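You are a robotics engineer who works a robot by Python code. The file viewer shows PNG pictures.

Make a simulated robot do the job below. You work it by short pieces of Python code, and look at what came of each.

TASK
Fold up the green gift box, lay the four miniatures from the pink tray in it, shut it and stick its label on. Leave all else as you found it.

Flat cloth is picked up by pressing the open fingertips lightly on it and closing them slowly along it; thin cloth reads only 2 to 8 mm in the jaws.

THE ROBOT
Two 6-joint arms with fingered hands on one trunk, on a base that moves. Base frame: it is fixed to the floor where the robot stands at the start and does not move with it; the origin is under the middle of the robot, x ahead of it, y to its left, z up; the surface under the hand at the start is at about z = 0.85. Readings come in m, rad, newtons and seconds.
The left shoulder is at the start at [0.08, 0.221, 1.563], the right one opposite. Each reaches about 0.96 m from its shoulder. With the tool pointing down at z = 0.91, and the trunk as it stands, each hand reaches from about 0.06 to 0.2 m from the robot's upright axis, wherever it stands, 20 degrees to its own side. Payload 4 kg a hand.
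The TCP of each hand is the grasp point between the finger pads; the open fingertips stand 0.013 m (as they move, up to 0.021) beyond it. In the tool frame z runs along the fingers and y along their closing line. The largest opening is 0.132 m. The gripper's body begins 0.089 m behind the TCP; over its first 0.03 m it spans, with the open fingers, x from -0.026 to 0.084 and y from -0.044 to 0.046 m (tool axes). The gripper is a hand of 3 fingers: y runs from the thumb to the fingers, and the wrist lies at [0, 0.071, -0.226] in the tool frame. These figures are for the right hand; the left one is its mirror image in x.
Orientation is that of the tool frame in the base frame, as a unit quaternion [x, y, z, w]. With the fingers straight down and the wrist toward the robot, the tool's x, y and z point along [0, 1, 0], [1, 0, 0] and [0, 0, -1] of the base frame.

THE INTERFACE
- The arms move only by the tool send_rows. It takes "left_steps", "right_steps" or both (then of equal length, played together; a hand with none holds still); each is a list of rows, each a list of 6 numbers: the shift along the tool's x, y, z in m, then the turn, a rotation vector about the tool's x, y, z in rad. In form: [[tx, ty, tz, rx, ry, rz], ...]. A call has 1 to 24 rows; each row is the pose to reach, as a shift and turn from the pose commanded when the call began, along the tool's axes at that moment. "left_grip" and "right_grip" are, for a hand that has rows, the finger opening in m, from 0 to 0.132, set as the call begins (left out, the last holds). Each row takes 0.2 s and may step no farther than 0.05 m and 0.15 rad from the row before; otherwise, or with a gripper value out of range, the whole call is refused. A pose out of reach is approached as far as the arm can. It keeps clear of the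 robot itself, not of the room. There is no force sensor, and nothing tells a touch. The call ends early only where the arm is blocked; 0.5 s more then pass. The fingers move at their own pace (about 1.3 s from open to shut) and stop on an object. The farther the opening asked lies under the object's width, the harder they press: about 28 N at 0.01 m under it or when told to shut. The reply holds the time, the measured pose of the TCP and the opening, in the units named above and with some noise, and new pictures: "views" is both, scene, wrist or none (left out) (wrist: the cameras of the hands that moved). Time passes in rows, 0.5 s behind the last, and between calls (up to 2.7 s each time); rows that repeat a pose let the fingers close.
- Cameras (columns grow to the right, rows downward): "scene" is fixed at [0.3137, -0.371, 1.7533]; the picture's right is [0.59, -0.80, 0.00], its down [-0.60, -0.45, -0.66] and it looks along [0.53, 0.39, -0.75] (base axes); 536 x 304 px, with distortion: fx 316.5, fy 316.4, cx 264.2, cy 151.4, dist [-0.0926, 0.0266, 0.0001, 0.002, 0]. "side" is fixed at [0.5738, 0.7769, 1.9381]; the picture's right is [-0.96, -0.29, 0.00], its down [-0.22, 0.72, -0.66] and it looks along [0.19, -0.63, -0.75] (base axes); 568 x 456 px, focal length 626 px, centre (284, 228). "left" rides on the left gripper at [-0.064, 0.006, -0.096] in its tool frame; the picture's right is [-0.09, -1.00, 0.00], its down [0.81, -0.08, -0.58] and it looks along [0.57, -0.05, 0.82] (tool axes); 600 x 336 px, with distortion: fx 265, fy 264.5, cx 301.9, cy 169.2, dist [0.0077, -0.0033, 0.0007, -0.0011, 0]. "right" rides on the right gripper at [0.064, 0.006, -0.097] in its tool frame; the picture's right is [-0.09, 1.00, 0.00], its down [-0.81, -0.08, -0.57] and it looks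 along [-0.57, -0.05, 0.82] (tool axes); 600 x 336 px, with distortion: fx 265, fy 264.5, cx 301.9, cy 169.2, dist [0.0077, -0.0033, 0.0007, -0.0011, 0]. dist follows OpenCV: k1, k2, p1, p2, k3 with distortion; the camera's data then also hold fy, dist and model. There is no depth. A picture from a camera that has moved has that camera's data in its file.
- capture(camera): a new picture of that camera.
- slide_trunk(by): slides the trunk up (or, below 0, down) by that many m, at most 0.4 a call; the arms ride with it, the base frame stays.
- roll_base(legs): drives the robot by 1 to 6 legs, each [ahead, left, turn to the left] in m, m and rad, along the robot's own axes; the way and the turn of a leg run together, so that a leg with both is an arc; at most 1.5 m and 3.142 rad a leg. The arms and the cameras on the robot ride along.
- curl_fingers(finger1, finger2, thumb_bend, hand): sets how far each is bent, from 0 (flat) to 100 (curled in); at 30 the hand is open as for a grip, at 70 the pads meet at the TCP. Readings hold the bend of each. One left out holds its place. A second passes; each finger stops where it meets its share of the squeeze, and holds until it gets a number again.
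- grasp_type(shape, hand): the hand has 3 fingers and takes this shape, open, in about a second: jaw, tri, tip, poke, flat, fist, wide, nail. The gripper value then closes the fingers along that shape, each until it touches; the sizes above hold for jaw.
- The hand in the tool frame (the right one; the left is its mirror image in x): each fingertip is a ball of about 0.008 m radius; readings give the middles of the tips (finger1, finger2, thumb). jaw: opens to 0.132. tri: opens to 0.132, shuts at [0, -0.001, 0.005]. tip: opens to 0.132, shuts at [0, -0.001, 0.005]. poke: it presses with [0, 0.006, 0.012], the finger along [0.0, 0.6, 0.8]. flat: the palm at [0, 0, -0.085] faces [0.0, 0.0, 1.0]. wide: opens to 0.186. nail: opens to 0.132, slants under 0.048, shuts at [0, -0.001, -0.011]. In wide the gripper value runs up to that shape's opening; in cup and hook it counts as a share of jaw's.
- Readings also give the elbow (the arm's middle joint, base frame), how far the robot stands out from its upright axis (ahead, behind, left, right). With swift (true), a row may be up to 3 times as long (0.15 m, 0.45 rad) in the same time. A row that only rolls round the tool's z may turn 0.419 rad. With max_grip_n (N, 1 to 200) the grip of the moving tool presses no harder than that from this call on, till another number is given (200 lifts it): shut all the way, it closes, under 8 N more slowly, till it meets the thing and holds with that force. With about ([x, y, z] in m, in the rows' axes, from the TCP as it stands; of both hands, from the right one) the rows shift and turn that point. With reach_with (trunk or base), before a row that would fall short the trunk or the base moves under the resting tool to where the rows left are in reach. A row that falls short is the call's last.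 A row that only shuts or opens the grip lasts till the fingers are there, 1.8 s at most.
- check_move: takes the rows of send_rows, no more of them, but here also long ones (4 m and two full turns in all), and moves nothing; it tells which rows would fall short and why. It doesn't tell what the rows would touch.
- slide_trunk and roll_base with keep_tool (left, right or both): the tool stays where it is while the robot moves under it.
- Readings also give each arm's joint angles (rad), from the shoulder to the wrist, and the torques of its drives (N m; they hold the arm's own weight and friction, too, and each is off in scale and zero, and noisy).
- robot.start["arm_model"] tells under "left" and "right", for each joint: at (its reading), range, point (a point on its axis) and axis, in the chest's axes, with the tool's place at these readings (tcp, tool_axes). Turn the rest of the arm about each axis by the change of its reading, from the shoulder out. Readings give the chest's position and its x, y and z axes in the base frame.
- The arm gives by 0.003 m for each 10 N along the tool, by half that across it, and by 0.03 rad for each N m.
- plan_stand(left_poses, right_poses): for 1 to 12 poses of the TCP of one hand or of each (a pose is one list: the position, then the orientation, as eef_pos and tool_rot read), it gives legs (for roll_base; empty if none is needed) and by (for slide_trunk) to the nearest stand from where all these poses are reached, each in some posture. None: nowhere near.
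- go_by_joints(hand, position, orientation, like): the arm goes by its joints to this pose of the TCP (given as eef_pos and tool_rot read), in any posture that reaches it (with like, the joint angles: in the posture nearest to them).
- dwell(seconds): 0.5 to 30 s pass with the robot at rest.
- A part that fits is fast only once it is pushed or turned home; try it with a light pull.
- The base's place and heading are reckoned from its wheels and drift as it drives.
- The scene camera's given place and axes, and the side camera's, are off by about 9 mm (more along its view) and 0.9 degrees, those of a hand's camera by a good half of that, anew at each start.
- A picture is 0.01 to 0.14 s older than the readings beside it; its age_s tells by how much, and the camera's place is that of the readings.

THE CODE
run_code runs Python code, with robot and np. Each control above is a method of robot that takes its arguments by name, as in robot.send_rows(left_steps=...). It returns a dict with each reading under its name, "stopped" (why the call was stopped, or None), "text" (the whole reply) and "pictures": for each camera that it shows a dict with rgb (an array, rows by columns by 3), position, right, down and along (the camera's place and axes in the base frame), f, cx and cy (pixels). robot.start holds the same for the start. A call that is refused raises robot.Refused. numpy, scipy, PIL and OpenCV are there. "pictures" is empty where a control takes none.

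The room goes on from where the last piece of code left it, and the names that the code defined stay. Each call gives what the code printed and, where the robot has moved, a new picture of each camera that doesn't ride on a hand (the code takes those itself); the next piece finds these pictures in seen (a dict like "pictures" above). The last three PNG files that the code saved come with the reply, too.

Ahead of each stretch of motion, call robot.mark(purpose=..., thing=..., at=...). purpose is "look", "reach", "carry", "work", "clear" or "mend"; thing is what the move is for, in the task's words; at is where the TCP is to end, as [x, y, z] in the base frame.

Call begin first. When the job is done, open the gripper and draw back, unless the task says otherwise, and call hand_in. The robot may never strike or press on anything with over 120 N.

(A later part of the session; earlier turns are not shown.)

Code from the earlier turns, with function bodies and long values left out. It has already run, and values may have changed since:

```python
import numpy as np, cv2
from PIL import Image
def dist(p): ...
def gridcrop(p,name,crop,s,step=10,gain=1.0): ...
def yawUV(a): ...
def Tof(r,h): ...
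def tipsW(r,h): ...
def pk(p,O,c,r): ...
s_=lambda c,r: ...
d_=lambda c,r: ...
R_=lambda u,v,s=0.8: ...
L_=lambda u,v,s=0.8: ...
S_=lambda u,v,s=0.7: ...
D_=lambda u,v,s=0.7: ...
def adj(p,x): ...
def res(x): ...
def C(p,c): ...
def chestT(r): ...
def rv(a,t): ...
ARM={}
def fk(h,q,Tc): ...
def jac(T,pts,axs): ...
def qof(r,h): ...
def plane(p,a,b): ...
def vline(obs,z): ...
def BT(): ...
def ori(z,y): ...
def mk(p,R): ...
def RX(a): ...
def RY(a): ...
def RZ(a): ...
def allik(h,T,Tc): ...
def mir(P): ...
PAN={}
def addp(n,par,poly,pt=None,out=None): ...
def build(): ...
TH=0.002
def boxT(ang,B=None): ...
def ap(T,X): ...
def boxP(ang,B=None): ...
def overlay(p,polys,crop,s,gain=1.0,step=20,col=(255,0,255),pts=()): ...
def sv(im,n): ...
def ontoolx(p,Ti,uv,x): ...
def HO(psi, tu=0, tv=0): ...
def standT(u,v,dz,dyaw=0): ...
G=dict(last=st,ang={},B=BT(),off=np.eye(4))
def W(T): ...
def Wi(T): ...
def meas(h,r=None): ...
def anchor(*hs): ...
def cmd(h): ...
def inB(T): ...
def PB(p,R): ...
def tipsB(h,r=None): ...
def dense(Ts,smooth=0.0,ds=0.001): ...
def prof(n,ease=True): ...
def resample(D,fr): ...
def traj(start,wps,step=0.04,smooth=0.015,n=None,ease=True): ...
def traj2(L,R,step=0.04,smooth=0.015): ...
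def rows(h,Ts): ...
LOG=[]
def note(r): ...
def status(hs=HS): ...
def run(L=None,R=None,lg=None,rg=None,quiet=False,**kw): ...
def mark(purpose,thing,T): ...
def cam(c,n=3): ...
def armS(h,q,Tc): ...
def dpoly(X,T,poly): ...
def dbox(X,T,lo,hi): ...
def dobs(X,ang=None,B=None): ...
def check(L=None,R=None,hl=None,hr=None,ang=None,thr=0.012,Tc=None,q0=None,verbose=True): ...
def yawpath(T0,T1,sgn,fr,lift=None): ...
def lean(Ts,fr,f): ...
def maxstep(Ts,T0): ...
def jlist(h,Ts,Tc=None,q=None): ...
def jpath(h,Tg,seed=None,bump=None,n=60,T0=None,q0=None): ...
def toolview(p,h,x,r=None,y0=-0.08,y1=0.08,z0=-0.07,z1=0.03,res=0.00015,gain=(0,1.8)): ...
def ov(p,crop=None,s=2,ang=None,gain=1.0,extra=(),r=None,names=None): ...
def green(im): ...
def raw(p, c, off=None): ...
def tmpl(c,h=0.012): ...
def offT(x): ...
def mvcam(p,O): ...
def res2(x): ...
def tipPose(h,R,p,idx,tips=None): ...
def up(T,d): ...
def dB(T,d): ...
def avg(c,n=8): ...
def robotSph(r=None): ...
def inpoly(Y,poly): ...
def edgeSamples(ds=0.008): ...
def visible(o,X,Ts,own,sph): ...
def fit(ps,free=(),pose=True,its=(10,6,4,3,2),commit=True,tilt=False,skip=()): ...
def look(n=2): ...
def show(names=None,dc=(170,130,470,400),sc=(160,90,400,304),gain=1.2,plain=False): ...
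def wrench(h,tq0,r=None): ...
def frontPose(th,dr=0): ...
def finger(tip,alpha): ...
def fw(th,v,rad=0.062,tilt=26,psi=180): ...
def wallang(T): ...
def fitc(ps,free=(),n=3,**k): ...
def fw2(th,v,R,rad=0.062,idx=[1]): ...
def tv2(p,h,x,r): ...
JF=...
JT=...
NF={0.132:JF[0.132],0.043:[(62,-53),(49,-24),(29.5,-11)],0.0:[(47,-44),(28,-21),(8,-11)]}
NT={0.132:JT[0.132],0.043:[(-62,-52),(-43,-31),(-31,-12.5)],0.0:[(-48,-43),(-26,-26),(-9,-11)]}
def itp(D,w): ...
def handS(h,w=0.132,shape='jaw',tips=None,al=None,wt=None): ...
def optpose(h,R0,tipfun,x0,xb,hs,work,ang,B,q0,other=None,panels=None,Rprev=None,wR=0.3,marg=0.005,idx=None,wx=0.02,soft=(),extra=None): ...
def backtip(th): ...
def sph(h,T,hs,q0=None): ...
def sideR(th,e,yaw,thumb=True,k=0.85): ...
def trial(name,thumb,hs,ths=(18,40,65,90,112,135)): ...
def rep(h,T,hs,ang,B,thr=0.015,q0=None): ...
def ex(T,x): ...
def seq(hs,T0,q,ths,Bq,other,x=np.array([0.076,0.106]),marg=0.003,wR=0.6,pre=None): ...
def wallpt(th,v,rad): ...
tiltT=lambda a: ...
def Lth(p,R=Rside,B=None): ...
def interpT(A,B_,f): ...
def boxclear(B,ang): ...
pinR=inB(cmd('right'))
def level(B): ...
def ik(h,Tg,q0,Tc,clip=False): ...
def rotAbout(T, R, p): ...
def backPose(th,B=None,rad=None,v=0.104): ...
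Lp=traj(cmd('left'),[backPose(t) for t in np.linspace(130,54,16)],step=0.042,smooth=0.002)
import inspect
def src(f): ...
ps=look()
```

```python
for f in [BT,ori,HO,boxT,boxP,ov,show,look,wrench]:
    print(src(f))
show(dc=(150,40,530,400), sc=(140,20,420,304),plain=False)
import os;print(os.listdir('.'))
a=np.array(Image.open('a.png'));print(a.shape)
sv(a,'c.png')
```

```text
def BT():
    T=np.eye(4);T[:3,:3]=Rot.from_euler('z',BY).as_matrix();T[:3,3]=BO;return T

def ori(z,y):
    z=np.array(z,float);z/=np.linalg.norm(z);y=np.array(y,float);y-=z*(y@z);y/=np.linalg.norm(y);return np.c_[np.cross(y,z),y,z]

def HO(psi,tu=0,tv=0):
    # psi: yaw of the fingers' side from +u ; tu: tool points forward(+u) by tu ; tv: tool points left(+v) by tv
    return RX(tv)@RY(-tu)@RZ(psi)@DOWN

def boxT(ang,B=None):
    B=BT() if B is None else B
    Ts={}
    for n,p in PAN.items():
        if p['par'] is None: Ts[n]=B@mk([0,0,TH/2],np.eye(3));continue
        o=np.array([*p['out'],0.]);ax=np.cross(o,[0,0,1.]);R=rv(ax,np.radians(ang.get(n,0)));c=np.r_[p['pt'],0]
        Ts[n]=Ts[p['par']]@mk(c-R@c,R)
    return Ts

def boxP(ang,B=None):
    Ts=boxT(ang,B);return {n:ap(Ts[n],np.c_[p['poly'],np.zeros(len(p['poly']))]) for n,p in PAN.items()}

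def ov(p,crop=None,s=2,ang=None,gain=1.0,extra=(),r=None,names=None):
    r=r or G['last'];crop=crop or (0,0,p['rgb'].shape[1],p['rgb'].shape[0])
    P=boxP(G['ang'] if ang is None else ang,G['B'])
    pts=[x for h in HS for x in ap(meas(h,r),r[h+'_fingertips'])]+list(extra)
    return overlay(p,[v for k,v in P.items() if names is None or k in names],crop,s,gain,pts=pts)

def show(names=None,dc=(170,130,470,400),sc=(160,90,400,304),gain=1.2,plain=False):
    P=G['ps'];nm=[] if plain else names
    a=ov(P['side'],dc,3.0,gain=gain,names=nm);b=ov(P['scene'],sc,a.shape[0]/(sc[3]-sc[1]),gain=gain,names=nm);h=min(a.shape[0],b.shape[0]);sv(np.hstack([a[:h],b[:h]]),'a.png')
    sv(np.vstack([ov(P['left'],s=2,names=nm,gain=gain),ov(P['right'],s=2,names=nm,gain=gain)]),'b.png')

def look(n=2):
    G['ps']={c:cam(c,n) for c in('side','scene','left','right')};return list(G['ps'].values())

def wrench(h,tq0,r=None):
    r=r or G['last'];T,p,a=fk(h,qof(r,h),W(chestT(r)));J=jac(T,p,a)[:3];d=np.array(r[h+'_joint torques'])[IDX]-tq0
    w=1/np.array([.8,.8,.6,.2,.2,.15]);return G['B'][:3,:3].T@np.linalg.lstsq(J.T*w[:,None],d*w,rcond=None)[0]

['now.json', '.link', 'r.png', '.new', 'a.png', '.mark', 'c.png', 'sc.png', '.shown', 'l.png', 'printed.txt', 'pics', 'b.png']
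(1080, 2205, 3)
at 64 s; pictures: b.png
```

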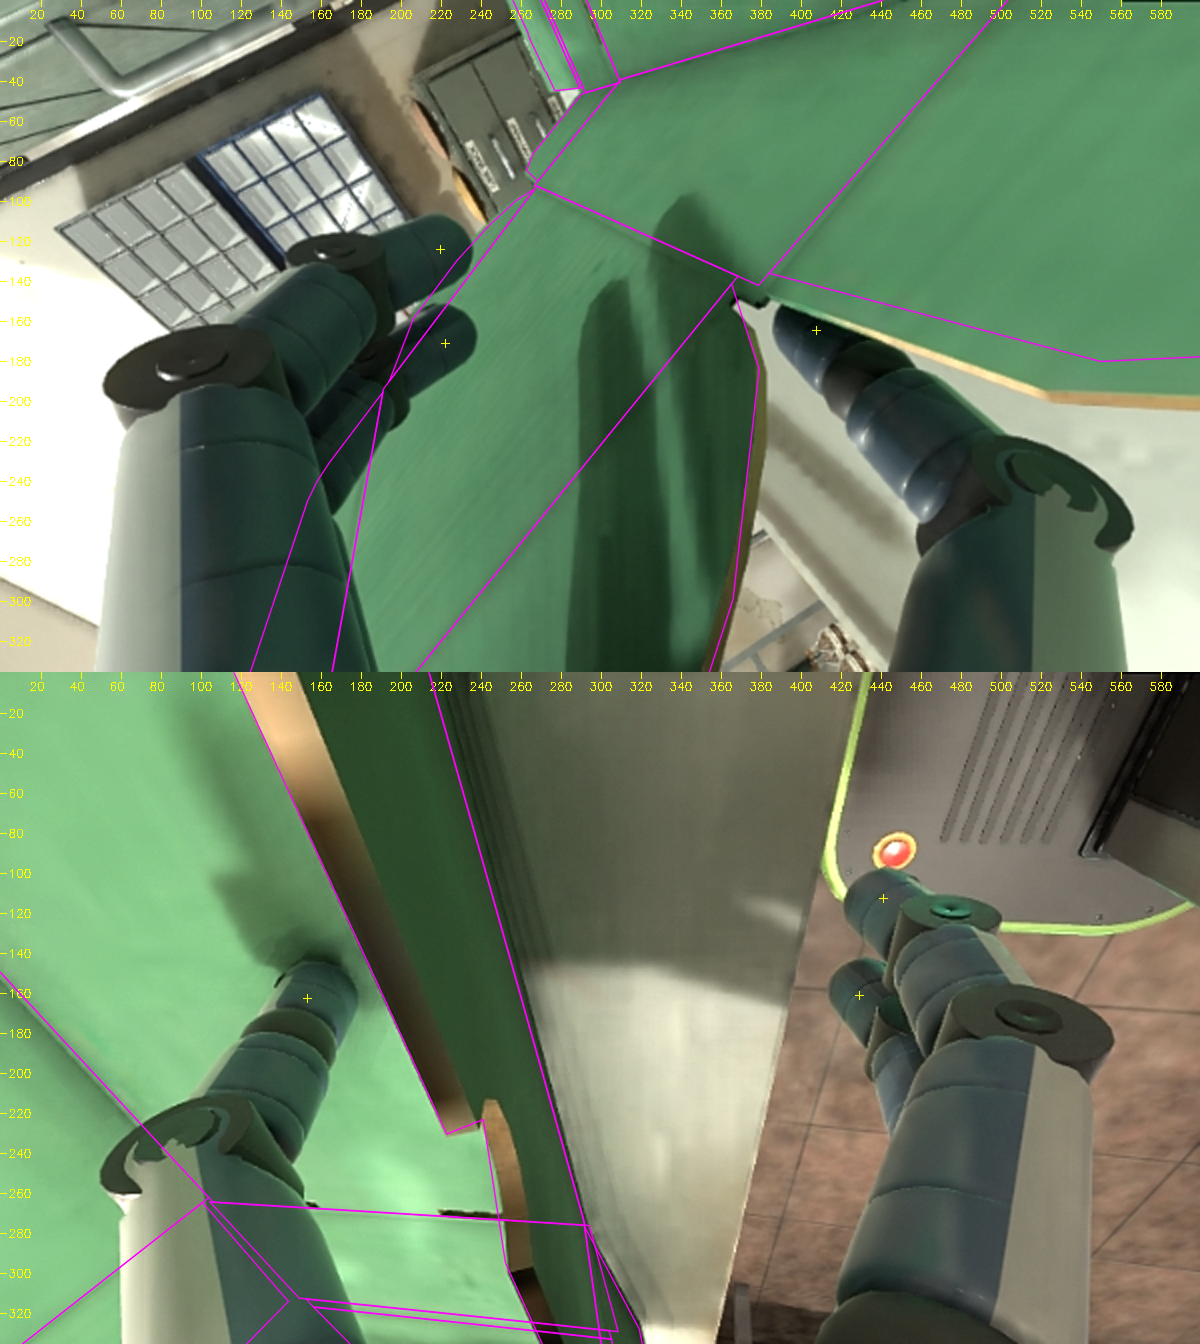

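```python
def show(names=None,dc=(170,60,500,390),sc=(150,30,410,304),gain=1.2,plain=False,hands=True):
    P=G['ps'];nm=[] if plain else names
    a=ov(P['side'],dc,2.4,gain=gain,names=nm);b=ov(P['scene'],sc,a.shape[0]/(sc[3]-sc[1]),gain=gain,names=nm);h=min(a.shape[0],b.shape[0]);sv(np.hstack([a[:h],b[:h]]),'a.png')
    if hands: sv(np.vstack([ov(P['left'],s=1.6,names=nm,gain=gain),ov(P['right'],s=1.6,names=nm,gain=gain)]),'b.png')
show(hands=False)
print(np.array(Image.open('a.png')).shape)
```

```text
(792, 1544, 3)
at 64 s; pictures: a.png
```

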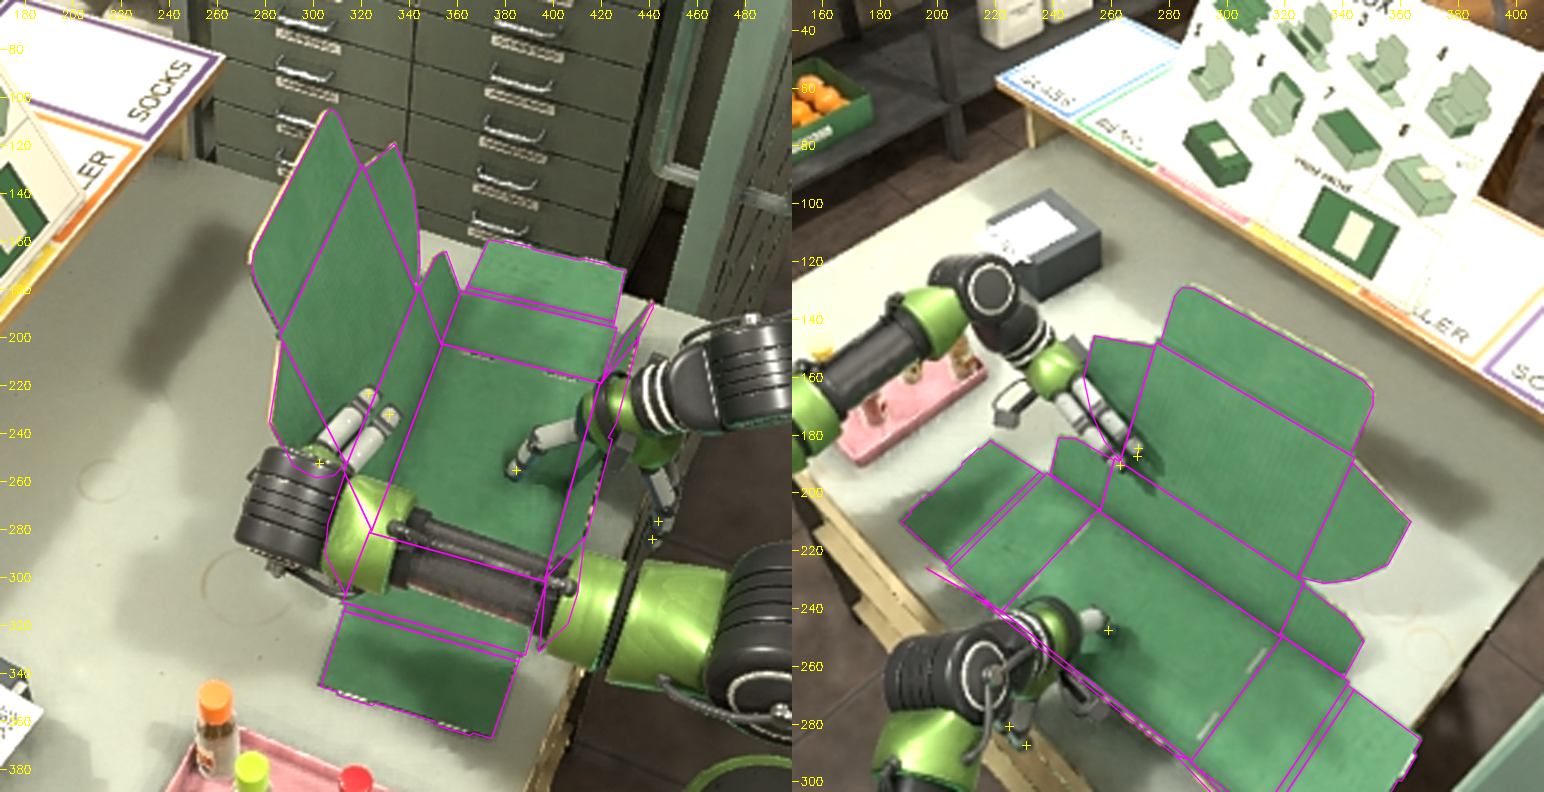

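```python
for i,r in enumerate(LOG):
    print(i,r['time'],r['left_shape'],r['left_width'],r['left_bend'],'|',r['right_shape'],r['right_width'],r['right_bend'],np.round(np.array(r['right_fingertips'])*1000).astype(int).tolist())
print(JF,JT,NF,NT);print(pinR);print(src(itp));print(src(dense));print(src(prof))
print(LOG[-1]['text'])
```

```text
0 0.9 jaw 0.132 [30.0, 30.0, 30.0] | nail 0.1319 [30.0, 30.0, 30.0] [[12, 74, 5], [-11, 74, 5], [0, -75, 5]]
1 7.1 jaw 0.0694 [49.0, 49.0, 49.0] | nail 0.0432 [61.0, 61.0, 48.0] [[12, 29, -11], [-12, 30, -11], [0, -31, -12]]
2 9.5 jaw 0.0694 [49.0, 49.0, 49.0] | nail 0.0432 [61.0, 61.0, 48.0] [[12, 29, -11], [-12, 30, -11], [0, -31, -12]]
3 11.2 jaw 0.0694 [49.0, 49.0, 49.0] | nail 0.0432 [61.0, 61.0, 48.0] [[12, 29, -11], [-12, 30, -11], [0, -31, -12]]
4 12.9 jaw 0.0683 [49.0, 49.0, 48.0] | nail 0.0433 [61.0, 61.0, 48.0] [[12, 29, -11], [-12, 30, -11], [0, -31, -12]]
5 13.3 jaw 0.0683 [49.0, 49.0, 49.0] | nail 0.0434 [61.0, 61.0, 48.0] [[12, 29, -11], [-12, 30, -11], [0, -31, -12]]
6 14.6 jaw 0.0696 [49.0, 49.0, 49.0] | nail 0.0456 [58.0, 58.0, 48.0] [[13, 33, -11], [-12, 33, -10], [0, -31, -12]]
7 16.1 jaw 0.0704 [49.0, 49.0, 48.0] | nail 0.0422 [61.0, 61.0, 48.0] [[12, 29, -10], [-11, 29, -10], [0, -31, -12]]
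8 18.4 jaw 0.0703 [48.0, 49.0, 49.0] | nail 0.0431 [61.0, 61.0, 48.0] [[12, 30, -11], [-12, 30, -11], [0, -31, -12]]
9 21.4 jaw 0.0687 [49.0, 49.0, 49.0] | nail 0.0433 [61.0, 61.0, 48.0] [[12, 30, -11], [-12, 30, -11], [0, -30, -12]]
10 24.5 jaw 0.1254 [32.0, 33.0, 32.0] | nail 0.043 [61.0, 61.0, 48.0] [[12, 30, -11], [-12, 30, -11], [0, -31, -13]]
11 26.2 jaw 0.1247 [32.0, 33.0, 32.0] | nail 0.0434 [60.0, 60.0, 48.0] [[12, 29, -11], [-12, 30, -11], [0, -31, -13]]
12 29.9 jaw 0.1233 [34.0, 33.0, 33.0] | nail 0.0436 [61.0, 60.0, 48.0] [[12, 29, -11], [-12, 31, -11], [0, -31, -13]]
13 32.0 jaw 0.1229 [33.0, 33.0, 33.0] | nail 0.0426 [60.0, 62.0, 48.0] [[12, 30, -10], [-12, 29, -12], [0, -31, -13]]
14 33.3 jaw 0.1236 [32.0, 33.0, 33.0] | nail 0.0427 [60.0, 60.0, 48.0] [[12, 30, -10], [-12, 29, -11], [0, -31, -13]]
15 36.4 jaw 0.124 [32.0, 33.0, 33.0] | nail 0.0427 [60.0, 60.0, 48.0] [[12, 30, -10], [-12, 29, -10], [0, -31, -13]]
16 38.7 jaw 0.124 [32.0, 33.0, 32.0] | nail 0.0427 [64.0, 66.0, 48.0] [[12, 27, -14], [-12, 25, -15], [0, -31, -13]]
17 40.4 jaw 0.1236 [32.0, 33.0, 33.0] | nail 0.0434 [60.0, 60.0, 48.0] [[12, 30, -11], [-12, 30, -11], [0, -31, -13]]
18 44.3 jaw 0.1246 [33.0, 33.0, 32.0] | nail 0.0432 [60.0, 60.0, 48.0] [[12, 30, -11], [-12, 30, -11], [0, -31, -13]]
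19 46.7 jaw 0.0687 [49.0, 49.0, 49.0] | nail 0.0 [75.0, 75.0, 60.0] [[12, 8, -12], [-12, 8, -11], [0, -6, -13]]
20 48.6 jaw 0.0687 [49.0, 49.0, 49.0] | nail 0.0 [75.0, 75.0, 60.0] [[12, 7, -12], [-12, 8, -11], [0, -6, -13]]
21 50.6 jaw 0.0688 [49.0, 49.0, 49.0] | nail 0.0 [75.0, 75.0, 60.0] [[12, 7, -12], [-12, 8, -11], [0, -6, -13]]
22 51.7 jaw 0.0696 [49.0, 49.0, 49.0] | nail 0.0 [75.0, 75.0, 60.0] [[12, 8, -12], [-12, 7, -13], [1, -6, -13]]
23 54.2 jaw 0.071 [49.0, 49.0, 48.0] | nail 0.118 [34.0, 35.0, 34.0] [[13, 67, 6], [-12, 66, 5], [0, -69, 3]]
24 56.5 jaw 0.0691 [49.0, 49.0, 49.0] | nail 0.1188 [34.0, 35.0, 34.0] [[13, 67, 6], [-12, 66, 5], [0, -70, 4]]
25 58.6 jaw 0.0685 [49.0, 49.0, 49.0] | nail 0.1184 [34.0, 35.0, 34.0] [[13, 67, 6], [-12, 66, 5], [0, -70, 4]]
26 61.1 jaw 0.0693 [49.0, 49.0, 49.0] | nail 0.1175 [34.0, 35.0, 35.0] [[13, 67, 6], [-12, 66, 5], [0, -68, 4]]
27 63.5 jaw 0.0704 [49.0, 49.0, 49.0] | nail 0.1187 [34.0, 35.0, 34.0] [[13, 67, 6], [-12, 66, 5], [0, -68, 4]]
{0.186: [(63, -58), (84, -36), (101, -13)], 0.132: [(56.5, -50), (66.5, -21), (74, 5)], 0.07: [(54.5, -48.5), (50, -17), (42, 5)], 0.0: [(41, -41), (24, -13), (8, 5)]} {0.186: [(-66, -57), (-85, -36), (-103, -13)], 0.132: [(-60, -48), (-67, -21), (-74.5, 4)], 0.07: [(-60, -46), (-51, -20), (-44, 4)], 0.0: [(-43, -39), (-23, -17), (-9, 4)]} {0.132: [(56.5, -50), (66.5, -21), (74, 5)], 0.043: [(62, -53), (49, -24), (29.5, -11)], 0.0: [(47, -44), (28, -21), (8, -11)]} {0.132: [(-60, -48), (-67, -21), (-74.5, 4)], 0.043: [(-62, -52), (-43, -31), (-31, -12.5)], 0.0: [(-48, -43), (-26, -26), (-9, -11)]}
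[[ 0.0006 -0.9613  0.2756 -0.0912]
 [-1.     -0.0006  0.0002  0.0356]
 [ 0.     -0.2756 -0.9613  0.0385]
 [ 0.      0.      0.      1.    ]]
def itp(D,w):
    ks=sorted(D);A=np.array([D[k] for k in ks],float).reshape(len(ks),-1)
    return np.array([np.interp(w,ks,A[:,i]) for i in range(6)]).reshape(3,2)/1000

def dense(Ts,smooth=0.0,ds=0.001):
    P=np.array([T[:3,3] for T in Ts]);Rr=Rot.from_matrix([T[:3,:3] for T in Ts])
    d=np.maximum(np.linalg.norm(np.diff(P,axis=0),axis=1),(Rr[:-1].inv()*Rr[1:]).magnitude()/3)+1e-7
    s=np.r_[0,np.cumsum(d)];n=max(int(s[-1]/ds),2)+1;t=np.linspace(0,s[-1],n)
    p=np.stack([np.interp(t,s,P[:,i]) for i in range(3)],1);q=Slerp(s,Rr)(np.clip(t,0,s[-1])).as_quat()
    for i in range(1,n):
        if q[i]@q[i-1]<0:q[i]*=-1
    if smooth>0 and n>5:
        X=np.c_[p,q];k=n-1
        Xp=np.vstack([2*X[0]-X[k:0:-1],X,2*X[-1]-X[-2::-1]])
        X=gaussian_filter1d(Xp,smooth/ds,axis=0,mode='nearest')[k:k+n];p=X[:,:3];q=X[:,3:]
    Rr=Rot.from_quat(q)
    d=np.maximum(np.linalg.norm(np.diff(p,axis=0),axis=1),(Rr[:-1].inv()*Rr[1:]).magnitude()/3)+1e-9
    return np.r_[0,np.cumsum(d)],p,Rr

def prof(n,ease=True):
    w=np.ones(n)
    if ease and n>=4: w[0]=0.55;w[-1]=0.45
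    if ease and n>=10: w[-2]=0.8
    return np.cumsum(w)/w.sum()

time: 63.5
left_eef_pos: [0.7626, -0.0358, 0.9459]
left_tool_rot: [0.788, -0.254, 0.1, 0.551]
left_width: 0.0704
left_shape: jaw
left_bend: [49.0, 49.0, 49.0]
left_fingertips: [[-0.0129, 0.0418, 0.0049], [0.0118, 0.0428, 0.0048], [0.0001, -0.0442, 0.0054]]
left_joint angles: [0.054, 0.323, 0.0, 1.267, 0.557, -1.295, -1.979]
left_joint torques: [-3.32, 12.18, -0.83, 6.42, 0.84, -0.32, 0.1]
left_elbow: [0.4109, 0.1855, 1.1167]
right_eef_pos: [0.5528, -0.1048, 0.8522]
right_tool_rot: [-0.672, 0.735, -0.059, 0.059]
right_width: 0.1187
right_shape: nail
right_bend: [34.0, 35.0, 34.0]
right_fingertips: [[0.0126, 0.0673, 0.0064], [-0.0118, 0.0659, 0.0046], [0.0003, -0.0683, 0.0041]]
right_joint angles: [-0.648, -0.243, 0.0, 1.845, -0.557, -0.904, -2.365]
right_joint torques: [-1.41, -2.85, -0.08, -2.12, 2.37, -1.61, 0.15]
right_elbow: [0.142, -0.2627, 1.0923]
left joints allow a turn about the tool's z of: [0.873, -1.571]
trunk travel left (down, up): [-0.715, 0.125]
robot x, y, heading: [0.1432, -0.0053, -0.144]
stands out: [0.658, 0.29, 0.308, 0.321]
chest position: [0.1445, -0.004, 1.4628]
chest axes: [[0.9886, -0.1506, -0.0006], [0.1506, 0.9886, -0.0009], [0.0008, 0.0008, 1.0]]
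at 64 s; pictures: none, as the robot has not moved
```

```python
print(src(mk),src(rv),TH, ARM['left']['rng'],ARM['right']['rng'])
def YL(ydir,lean,side=1):
    # tool y along ydir; tool z = down, leaned so that it points toward -side*v by lean
    y=np.array(ydir,float);y/=np.linalg.norm(y);z0=np.array([0,0,-1.]);z0-=y*(z0@y);z0/=np.linalg.norm(z0)
    s=np.cross(y,z0);s*= -side*np.sign(s[1])
    a=np.radians(lean);return ori(z0*np.cos(a)+s*np.sin(a),y)
def thP(h,p,R,w,shape='jaw',B=None):
    t=handS(h,w,shape)[0][35,:3];return (G['B'] if B is None else B)@mk(np.array(p)-R@t,R)
def pen(S,name,ang,B):
    d=dpoly(S[:,:3],boxT(ang,B)[name],PAN[name]['poly'])-S[:,3];return d.min(),d.argmin()
def simears(h,Ts,hss,ang0,ears,B=None,flex=None,verbose=True,every=1):
    B=G['B'] if B is None else B;ang=dict(ang0);out=[];emax={e:ang0[e] for e in ears};flex=flex or {'F':13,'B':13}
    for i,(T,hs) in enumerate(zip(Ts,hss)):
        S=np.c_[ap(T,hs[0][:,:3]),hs[0][:,3]];info=[]
        for e in ears:
            wl=e[1];rest=max(ang0[e],0.5*emax[e])
            def A(x):
                a=dict(ang);a[e]=x;a[wl]=ang0[wl]+flex[wl]*np.cos(np.radians(x))*np.clip((x-rest)/25,0,1);return a
            x=ang[e]
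            if pen(S,e,A(x),B)[0]<0:
                while pen(S,e,A(x),B)[0]<0 and x<175: x+=1
            else:
                while x-1>=rest and pen(S,e,A(x-1),B)[0]>=0: x-=1
            ang=A(x);emax[e]=max(emax[e],x);d,j=pen(S,e,ang,B);Y=ap(np.linalg.inv(boxT(ang,B)[e]),S[j,:3])
            info.append('%s %.0f wall %.0f d%.0f sph%d l%.0f r%.0f n%.0f'%(e,x,ang[wl],d*1000,j,abs(Y[1])*1000-119,abs(Y[0])*1000-78.5,Y[2]*1000))
        out.append(dict(ang))
        if verbose and i%every==0: print(i,' | '.join(info))
    return out
def wramp(h,w0,w1,n,dt=0.2,shape='jaw',speed=0.1,lead=0.1):
    return [handS(h,w0+np.sign(w1-w0)*min(abs(w1-w0),speed*(dt*(i+1)+lead)),shape) for i in range(n)]
anchor('left')
def KF(pt,pf,lean,w=0.132,h='left',side=1): return thP(h,pt,YL(np.array(pf)-pt,lean,side),w)
K1=KF((0.116,0.168,0.050),(-0.01,0.155,0.11),52)
K2=KF((0.075,0.168,0.050),(-0.07,0.168,0.092),42)
K3=KF((0.032,0.152,0.052),(-0.113,0.172,0.088),36)
K4=KF((0.026,0.147,0.056),(-0.122,0.165,0.045),35)
Ta=traj(cmd('left'),[K1,K2,K3,K4],step=0.012,smooth=0.008);n=len(Ta)
hs=wramp('left',0.07,0.132,n,dt=0.08)
A1=simears('left',Ta,hs,G['ang'],['eBL','eFL'],every=2)
q=check(L=Ta,hl=hs,ang=A1)
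print(np.round(jlist('left',Ta)[::3],2))
```

```text
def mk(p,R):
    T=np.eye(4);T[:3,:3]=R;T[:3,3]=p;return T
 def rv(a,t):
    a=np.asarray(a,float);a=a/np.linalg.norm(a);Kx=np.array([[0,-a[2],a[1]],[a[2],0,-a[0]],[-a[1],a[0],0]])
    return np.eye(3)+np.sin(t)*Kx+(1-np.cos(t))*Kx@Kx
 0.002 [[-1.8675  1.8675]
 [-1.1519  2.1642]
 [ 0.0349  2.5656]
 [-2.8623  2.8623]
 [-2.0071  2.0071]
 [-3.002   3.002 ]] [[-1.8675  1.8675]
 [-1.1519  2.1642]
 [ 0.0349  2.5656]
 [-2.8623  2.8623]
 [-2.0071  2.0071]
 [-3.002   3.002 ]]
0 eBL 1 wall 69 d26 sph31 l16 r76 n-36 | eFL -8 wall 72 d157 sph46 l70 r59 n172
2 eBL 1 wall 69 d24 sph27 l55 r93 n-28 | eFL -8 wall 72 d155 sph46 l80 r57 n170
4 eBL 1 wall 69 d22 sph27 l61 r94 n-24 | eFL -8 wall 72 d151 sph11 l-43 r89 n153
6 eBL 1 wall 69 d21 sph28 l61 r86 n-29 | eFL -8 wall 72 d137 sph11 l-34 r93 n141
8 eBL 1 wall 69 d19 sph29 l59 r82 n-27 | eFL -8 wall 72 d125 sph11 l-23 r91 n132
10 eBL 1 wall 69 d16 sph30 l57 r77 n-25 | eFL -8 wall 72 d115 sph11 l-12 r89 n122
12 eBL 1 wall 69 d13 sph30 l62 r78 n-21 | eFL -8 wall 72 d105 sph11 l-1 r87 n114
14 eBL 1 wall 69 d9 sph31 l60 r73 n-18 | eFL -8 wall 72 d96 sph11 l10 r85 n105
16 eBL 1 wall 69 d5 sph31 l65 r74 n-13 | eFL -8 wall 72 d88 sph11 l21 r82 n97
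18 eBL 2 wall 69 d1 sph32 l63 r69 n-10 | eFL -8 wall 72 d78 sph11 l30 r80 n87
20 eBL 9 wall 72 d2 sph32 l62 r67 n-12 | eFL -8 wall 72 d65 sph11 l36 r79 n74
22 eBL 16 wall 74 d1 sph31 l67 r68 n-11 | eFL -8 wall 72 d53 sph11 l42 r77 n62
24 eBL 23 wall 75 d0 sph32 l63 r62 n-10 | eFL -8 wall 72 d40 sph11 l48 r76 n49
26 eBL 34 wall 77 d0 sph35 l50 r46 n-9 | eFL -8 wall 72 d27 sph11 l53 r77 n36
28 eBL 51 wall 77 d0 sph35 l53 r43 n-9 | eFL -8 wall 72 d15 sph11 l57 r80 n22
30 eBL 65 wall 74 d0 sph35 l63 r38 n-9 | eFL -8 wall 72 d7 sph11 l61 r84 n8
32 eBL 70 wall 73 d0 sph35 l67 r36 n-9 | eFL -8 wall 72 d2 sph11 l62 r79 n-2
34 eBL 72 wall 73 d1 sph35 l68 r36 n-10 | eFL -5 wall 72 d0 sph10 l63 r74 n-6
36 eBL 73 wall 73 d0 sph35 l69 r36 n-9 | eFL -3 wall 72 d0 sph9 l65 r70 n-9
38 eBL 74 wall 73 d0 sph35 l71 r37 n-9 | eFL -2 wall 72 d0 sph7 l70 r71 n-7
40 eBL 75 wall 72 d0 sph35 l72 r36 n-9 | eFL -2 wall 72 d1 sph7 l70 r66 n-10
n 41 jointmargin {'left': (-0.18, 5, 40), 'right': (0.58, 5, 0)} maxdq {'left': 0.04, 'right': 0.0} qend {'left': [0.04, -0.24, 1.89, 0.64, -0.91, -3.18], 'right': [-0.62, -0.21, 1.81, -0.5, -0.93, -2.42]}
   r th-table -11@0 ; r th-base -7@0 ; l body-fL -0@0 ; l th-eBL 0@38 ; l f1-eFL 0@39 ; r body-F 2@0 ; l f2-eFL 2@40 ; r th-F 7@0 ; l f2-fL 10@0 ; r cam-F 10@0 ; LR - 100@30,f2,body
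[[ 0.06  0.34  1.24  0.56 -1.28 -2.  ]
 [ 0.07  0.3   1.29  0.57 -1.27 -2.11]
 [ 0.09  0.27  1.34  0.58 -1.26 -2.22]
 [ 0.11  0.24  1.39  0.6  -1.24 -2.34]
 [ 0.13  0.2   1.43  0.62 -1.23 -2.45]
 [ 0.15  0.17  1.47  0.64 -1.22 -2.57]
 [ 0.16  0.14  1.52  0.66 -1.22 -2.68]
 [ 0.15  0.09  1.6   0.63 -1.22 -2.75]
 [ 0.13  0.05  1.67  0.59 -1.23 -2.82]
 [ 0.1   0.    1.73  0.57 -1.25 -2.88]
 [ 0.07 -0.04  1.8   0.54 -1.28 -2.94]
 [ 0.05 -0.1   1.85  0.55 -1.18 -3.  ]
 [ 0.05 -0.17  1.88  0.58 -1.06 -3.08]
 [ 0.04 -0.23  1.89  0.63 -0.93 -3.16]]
at 64 s; pictures: none, as the robot has not moved
```

```python
Tc=W(chestT(G['last']));print(inB(Tc)[:3,3])
for nm,pt,pf,w in [('K3',(0.032,0.152,0.052),(-0.113,0.172,0.088),.132),('K4',(0.026,0.147,0.056),(-0.122,0.165,0.045),.132),('K4b',(0.026,0.147,0.056),(-0.122,0.150,0.055),.132),('K6',(0.053,0.09,0.052),(-0.053,0.1,0.052),.09),('K6b',(0.053,0.09,0.052),(-0.053,0.09,0.06),.09)]:
    for lean in(0,10,20,35,50,60):
        T=KF(pt,pf,lean,w);q,e,m=ik('left',T,[0,0,1.7,0.3,-1.2,-2.9],Tc);print(nm,lean,np.round(q,2),round(m.min(),2))
```

```text
[-0.5081  0.1076  0.6136]
K3 0 [-0.3   0.03  1.85 -0.12 -1.44 -2.88] 0.12
K3 10 [-0.2   0.01  1.87  0.06 -1.4  -2.88] 0.12
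K3 20 [-0.09 -0.02  1.87  0.24 -1.35 -2.9 ] 0.1
K3 35 [ 0.05 -0.04  1.82  0.51 -1.29 -2.95] 0.06
K3 50 [ 0.18 -0.06  1.72  0.79 -1.24 -3.02] -0.01
K3 60 [ 0.24 -0.06  1.62  0.98 -1.22 -3.07] -0.07
K4 0 [-0.39 -0.18  1.96 -0.3  -1.07 -2.71] 0.29
K4 10 [-0.27 -0.21  1.98 -0.06 -0.99 -2.81] 0.19
K4 20 [-0.14 -0.23  1.97  0.21 -0.93 -2.94] 0.06
K4 35 [ 0.04 -0.24  1.89  0.64 -0.91 -3.18] -0.18
K4 50 [ 0.19 -0.21  1.75  1.02 -0.97 -3.38] -0.38
K4 60 [ 0.26 -0.17  1.62  1.24 -1.04 -3.49] -0.49
K4b 0 [-0.42 -0.12  1.94 -0.35 -1.2  -2.61] 0.39
K4b 10 [-0.31 -0.17  1.97 -0.15 -1.1  -2.66] 0.34
K4b 20 [-0.19 -0.21  1.98  0.08 -1.   -2.75] 0.25
K4b 35 [-0.01 -0.24  1.92  0.48 -0.91 -2.95] 0.05
K4b 50 [ 0.14 -0.23  1.8   0.9  -0.9  -3.18] -0.18
K4b 60 [ 0.22 -0.22  1.69  1.15 -0.94 -3.33] -0.32
K6 0 [-0.46  0.06  1.74 -0.33 -1.18 -2.64] 0.37
K6 10 [-0.37  0.01  1.78 -0.13 -1.09 -2.67] 0.33
K6 20 [-0.27 -0.02  1.79  0.08 -1.   -2.74] 0.26
K6 35 [-0.13 -0.06  1.75  0.45 -0.9  -2.9 ] 0.1
K6 50 [-0.   -0.06  1.63  0.86 -0.86 -3.12] -0.12
K6 60 [ 0.06 -0.05  1.52  1.13 -0.87 -3.28] -0.28
K6b 0 [-0.46  0.11  1.69 -0.34 -1.28 -2.56] 0.44
K6b 10 [-0.38  0.06  1.75 -0.17 -1.19 -2.57] 0.43
K6b 20 [-0.29  0.01  1.78  0.01 -1.09 -2.6 ] 0.4
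K6b 35 [-0.16 -0.05  1.76  0.33 -0.95 -2.71] 0.29
K6b 50 [-0.04 -0.08  1.67  0.72 -0.84 -2.91] 0.1
K6b 60 [ 0.03 -0.08  1.58  1.01 -0.8  -3.07] -0.07
at 64 s; pictures: none, as the robot has not moved
```

```python
for w in(0.07,0.1,0.132,0.16,0.186):
    print(w);rep('left',cmd('left'),handS('left',w),G['ang'],G['B'],thr=0.03)
wW=0.186
K1=KF((0.128,0.172,0.050),(-0.045,0.150,0.125),38,wW)
K2=KF((0.098,0.172,0.056),(-0.10,0.168,0.095),22,wW)
K3=KF((0.068,0.168,0.058),(-0.133,0.170,0.082),15,wW)
K4=KF((0.064,0.165,0.058),(-0.140,0.170,0.052),13,wW)
Ta=traj(cmd('left'),[K1,K2,K3,K4],step=0.012,smooth=0.008);n=len(Ta)
hs=[handS('left',wW)]*n
A1=simears('left',Ta,hs,G['ang'],['eBL','eFL'],every=2)
q=check(L=Ta,hl=hs,ang=A1)
print(np.round(jlist('left',Ta)[::3],2))
```

```text
0.07
  q [ 0.05  0.34  1.23  0.56 -1.29 -1.99] m 0.72 e 0.0001 body-fL -3; th-B 20; th-lid 21; th-eBL 22;
0.1
  q [ 0.05  0.34  1.23  0.56 -1.29 -1.99] m 0.72 e 0.0001 body-fL -3; th-eBL 27; th-table 39;
0.132
  q [ 0.05  0.34  1.23  0.56 -1.29 -1.99] m 0.72 e 0.0001 body-fL -3; th-table 26; th-eBL 27;
0.16
  q [ 0.05  0.34  1.23  0.56 -1.29 -1.99] m 0.72 e 0.0001 body-fL -3; th-table 17; th-eBL 28;
0.186
  q [ 0.05  0.34  1.23  0.56 -1.29 -1.99] m 0.72 e 0.0001 body-fL -3; th-table 9; th-eBL 30;
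0 eBL 1 wall 69 d29 sph27 l56 r93 n-34 | eFL -8 wall 72 d157 sph46 l69 r60 n172
2 eBL 1 wall 69 d27 sph27 l60 r95 n-30 | eFL -8 wall 72 d155 sph46 l77 r60 n170
4 eBL 1 wall 69 d26 sph27 l64 r96 n-26 | eFL -8 wall 72 d152 sph11 l-42 r126 n147
6 eBL 1 wall 69 d25 sph27 l67 r97 n-22 | eFL -8 wall 72 d139 sph11 l-34 r125 n135
8 eBL 1 wall 69 d24 sph28 l66 r90 n-27 | eFL -8 wall 72 d127 sph11 l-26 r123 n124
10 eBL 1 wall 69 d22 sph28 l68 r92 n-22 | eFL -8 wall 72 d115 sph11 l-18 r122 n114
12 eBL 1 wall 69 d20 sph29 l66 r87 n-23 | eFL -8 wall 72 d104 sph11 l-10 r120 n103
14 eBL 1 wall 69 d18 sph30 l64 r83 n-24 | eFL -8 wall 72 d93 sph11 l-1 r119 n93
16 eBL 1 wall 69 d15 sph30 l66 r84 n-19 | eFL -8 wall 72 d84 sph11 l8 r117 n83
18 eBL 1 wall 69 d13 sph31 l64 r80 n-19 | eFL -8 wall 72 d75 sph11 l17 r115 n73
20 eBL 1 wall 69 d9 sph31 l65 r81 n-13 | eFL -8 wall 72 d66 sph11 l26 r112 n64
22 eBL 1 wall 69 d5 sph32 l63 r77 n-12 | eFL -8 wall 72 d57 sph11 l33 r110 n55
24 eBL 1 wall 69 d1 sph32 l62 r76 n-7 | eFL -8 wall 72 d48 sph11 l38 r106 n46
26 eBL 5 wall 71 d1 sph32 l62 r75 n-8 | eFL -8 wall 72 d39 sph11 l43 r103 n38
28 eBL 10 wall 72 d1 sph32 l61 r75 n-9 | eFL -8 wall 72 d31 sph11 l48 r100 n29
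30 eBL 15 wall 73 d1 sph32 l60 r74 n-9 | eFL -8 wall 72 d23 sph11 l54 r96 n21
32 eBL 21 wall 75 d0 sph32 l60 r73 n-9 | eFL -8 wall 72 d16 sph11 l59 r93 n12
34 eBL 32 wall 77 d1 sph32 l60 r71 n-10 | eFL -8 wall 72 d14 sph11 l62 r93 n-3
36 eBL 43 wall 78 d1 sph32 l63 r69 n-10 | eFL -8 wall 72 d19 sph10 l66 r94 n-12
38 eBL 47 wall 77 d0 sph32 l65 r67 n-10 | eFL -8 wall 72 d15 sph8 l68 r90 n-8
40 eBL 50 wall 77 d1 sph32 l66 r66 n-11 | eFL -8 wall 72 d10 sph19 l46 r90 n-11
n 42 jointmargin {'left': (0.23, 5, 34), 'right': (0.58, 5, 0)} maxdq {'left': 0.05, 'right': 0.0} qend {'left': [-0.22, -0.19, 1.93, -0.04, -0.99, -2.74], 'right': [-0.62, -0.21, 1.81, -0.5, -0.93, -2.42]}
   r th-table -11@0 ; r th-base -7@0 ; l body-fL -1@0 ; l th-eBL 0@29 ; r body-F 2@0 ; r th-F 7@0 ; l f2-eFL 9@41 ; l f1-eFL 9@41 ; l th-table 10@0 ; l f2-fL 10@0 ; r cam-F 10@0 ; LR - 87@25,f2,body
[[ 0.05  0.34  1.24  0.55 -1.29 -2.  ]
 [ 0.05  0.31  1.29  0.53 -1.3  -2.09]
 [ 0.06  0.29  1.35  0.51 -1.3  -2.17]
 [ 0.06  0.26  1.4   0.49 -1.3  -2.26]
 [ 0.05  0.23  1.46  0.47 -1.3  -2.34]
 [ 0.05  0.2   1.51  0.45 -1.3  -2.43]
 [ 0.05  0.16  1.57  0.44 -1.3  -2.52]
 [ 0.04  0.13  1.63  0.42 -1.29 -2.61]
 [ 0.02  0.09  1.68  0.36 -1.28 -2.66]
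 [-0.01  0.06  1.73  0.3  -1.27 -2.7 ]
 [-0.05  0.02  1.78  0.23 -1.25 -2.75]
 [-0.09 -0.03  1.84  0.15 -1.22 -2.77]
 [-0.16 -0.1   1.91  0.05 -1.18 -2.77]
 [-0.2  -0.16  1.93 -0.01 -1.05 -2.76]]
at 64 s; pictures: none, as the robot has not moved
```

```python
K1=KF((0.128,0.166,0.050),(-0.045,0.146,0.125),38,wW)
K2=KF((0.098,0.164,0.054),(-0.10,0.160,0.095),22,wW)
K3=KF((0.069,0.160,0.056),(-0.132,0.162,0.082),16,wW)
K4=KF((0.068,0.156,0.056),(-0.136,0.160,0.052),15,wW)
Ta=traj(cmd('left'),[K1,K2,K3,K4],step=0.012,smooth=0.008);n=len(Ta)
hs=[handS('left',wW)]*n
A1=simears('left',Ta,hs,G['ang'],['eBL','eFL'],every=3)
q=check(L=Ta,hl=hs,ang=A1)
R6=YL((-1,0.06,0.0),18)
K5=PB((-0.004,0.146,0.060),YL((-1,0.04,0),16));K6=PB((0.0,0.100,0.058),R6)
Tb=traj(K4,[K5,K6],step=0.004,smooth=0.008);n=len(Tb);print(n)
dt=1.6/n
for lag in (0.35,0.0):
    k=int(lag/dt);Tb2=[K4]*k+list(Tb)
    hs2=wramp('left',wW,0.09,len(Tb2),dt=dt,lead=0)
    A2=simears('left',list(Ta)+Tb2,hs+hs2,G['ang'],['eBL','eFL'],verbose=False)
    print('lag',lag)
    simears('left',Tb2,hs2,{**G['ang'],'eBL':20},['eBL','eFL'],every=3)
    check(L=Tb2,hl=hs2,ang=A2[len(Ta):],q0=q)
```

```text
0 eBL 1 wall 69 d29 sph27 l56 r93 n-34 | eFL -8 wall 72 d157 sph46 l69 r60 n172
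3 eBL 1 wall 69 d26 sph27 l61 r95 n-29 | eFL -8 wall 72 d155 sph46 l79 r60 n170
6 eBL 1 wall 69 d25 sph27 l65 r97 n-23 | eFL -8 wall 72 d140 sph11 l-36 r125 n136
9 eBL 1 wall 69 d22 sph28 l64 r91 n-25 | eFL -8 wall 72 d122 sph11 l-25 r123 n120
12 eBL 1 wall 69 d20 sph29 l63 r87 n-24 | eFL -8 wall 72 d105 sph11 l-13 r121 n104
15 eBL 1 wall 69 d16 sph30 l61 r83 n-23 | eFL -8 wall 72 d90 sph11 l-1 r118 n89
18 eBL 1 wall 69 d12 sph30 l63 r85 n-14 | eFL -8 wall 72 d76 sph11 l11 r115 n75
21 eBL 1 wall 69 d6 sph31 l60 r81 n-12 | eFL -8 wall 72 d63 sph11 l24 r112 n61
24 eBL 2 wall 69 d1 sph32 l56 r76 n-10 | eFL -8 wall 72 d49 sph11 l32 r107 n48
27 eBL 9 wall 72 d0 sph31 l57 r79 n-7 | eFL -8 wall 72 d36 sph11 l38 r102 n35
30 eBL 18 wall 74 d0 sph31 l55 r78 n-9 | eFL -8 wall 72 d24 sph11 l45 r97 n22
33 eBL 30 wall 77 d1 sph31 l54 r76 n-10 | eFL -8 wall 72 d13 sph11 l52 r93 n6
36 eBL 49 wall 77 d1 sph31 l61 r72 n-10 | eFL -8 wall 72 d16 sph10 l58 r93 n-11
39 eBL 55 wall 76 d0 sph31 l62 r69 n-10 | eFL -8 wall 72 d7 sph8 l59 r83 n-10
n 42 jointmargin {'left': (0.25, 5, 35), 'right': (0.58, 5, 0)} maxdq {'left': 0.05, 'right': 0.0} qend {'left': [-0.22, -0.17, 1.91, -0.02, -0.98, -2.73], 'right': [-0.62, -0.21, 1.81, -0.5, -0.93, -2.42]}
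   r th-table -11@0 ; r th-base -7@0 ; l body-fL -1@0 ; l th-eBL 0@41 ; r body-F 2@0 ; l f1-eFL 3@41 ; l f2-eFL 6@41 ; r th-F 7@0 ; l f2-fL 10@0 ; l th-table 10@0 ; r cam-F 10@0 ; LR - 82@26,f2,body
22
lag 0.35
0 eBL 20 wall 69 d9 sph35 l45 r44 n18 | eFL -7 wall 72 d0 sph7 l59 r77 n-7
3 eBL 20 wall 69 d17 sph35 l47 r34 n26 | eFL 5 wall 74 d1 sph18 l34 r82 n-7
6 eBL 20 wall 69 d21 sph35 l43 r30 n30 | eFL 23 wall 79 d1 sph18 l30 r79 n-10
9 eBL 20 wall 69 d24 sph35 l41 r34 n33 | eFL 45 wall 81 d0 sph19 l27 r72 n-11
12 eBL 20 wall 69 d29 sph35 l38 r38 n38 | eFL 79 wall 74 d0 sph23 l34 r48 n-9
15 eBL 20 wall 69 d30 sph35 l28 r41 n39 | eFL 95 wall 70 d0 sph23 l39 r46 n-9
18 eBL 20 wall 69 d33 sph35 l16 r41 n42 | eFL 110 wall 67 d1 sph23 l43 r43 n-10
21 eBL 20 wall 69 d36 sph35 l5 r41 n45 | eFL 121 wall 65 d0 sph23 l48 r41 n-9
24 eBL 20 wall 69 d39 sph35 l-6 r41 n47 | eFL 130 wall 63 d1 sph23 l54 r39 n-10
n 26 jointmargin {'left': (0.24, 5, 13), 'right': (0.58, 5, 0)} maxdq {'left': 0.01, 'right': 0.0} qend {'left': [-0.29, -0.02, 1.8, 0.01, -1.03, -2.69], 'right': [-0.62, -0.21, 1.81, -0.5, -0.93, -2.42]}
   r th-table -11@0 ; r th-base -7@0 ; r th-F -5@9 ; r body-F -0@9 ; l th-eBL 0@13 ; l f2-eFL 0@12 ; l f1-eFL 0@0 ; r cam-F 8@21 ; r f2-F 10@25 ; r f1-F 11@25 ; l f2-F 11@9 ; LR - 52@25,f2,th
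lag 0.0
0 eBL 20 wall 69 d8 sph35 l44 r46 n17 | eFL -5 wall 72 d0 sph7 l58 r78 n-7
3 eBL 20 wall 69 d11 sph35 l40 r43 n20 | eFL 14 wall 77 d0 sph19 l29 r79 n-9
6 eBL 20 wall 69 d13 sph35 l36 r41 n22 | eFL 40 wall 81 d0 sph19 l25 r76 n-10
9 eBL 20 wall 69 d19 sph35 l31 r43 n28 | eFL 81 wall 74 d0 sph23 l25 r51 n-9
12 eBL 20 wall 69 d30 sph35 l24 r41 n39 | eFL 101 wall 69 d1 sph23 l40 r45 n-10
15 eBL 20 wall 69 d34 sph35 l12 r41 n43 | eFL 114 wall 66 d1 sph23 l45 r42 n-10
18 eBL 20 wall 69 d37 sph35 l1 r41 n46 | eFL 124 wall 64 d0 sph23 l50 r40 n-9
21 eBL 20 wall 69 d39 sph35 l-8 r41 n48 | eFL 131 wall 63 d1 sph23 l55 r38 n-10
n 22 jointmargin {'left': (0.24, 5, 9), 'right': (0.58, 5, 0)} maxdq {'left': 0.01, 'right': 0.0} qend {'left': [-0.29, -0.02, 1.8, 0.01, -1.03, -2.69], 'right': [-0.62, -0.21, 1.81, -0.5, -0.93, -2.42]}
   r th-table -11@0 ; r th-base -7@0 ; r th-F -6@6 ; r body-F -0@6 ; l f2-eFL 0@10 ; l th-eBL 0@1 ; l f1-eFL 0@0 ; r cam-F 8@17 ; l f2-F 10@7 ; r f2-F 10@21 ; r f1-F 11@21 ; LR - 52@21,f2,th
at 64 s; pictures: none, as the robot has not moved
```

```python
print({k:round(float(v)) for k,v in A2[-1].items()})
mark('reach','left ears of the green gift box',K4)
r=note(robot.grasp_type(shape='wide',hand='left'));print(r['left_fingertips'],r['left_bend'],r['left_width'],r['stopped'])
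tp=np.array(r['left_fingertips']);hw=handS('left',wW)[0][[11,23,35],:3]
print(np.round((tp-hw)*1000,1))
if np.abs(tp-hw).max()<0.004:
    Ta=traj(cmd('left'),[K1,K2,K3,K4],step=0.042,smooth=0.008);print(len(Ta),maxstep(Ta,cmd('left')))
    run(L=Ta)
ps=look();G['ang'].update(eBL=50,B=76);fitc(ps,('F','B','eFL','eBL','lid'),pose=True);show()
```

```text
{'F': 63, 'eFL': 131, 'eFR': -9, 'B': 61, 'lid': -2, 'SL': 0, 'SR': 0, 'fL': 4, 'eBL': 127, 'eBR': 1}
[[-0.0118, 0.1014, -0.0124], [0.0117, 0.1013, -0.0116], [-0.0002, -0.1016, -0.0148]] [4.0, 4.0, 20.0] 0.1846 None
[[ 0.2  0.4  0.6]
 [-0.3  0.3  1.4]
 [-0.2  1.4 -1.8]]
13 (np.float64(0.02524531943813678), 0.12159867273429494)
left t 67.5 pos [-35.3 154.2  43.6] err [-0.6 -0.5  2.2] rot [-0.  -0.4  1. ] w 0.1853 tips [[-136.9, 170.5, 50.9], [-138.1, 145.9, 55.4], [67.0, 158.4, 60.4]] q [-0.23 -0.19  1.93 -0.04 -0.98 -2.7 ] tq [-4.07  1.31  5.83  1.82 -0.73  0.17]
fit: shift [-26.4 -50.7   0. ] rot [0.   0.   7.08] {'F': (73.1, 86), 'B': (83.6, 76), 'eFL': (-7.8, 46), 'eBL': (46.1, 43), 'lid': (-15.0, 0)} med 0.44 528
fit: shift [-26.4 -50.7   0. ] rot [0.   0.   7.09] {'F': (73.1, 87), 'B': (83.8, 78), 'eFL': (-8.5, 41), 'eBL': (46.1, 45), 'lid': (-15.4, 0)} med 0.42 526
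fit: shift [-26.4 -50.7   0. ] rot [0.  0.  7.1] {'F': (73.1, 87), 'B': (83.8, 78), 'eFL': (-8.3, 42), 'eBL': (46.0, 46), 'lid': (-15.2, 0)} med 0.45 527
at 68 s; pictures: scene, side, a.png, b.png
```

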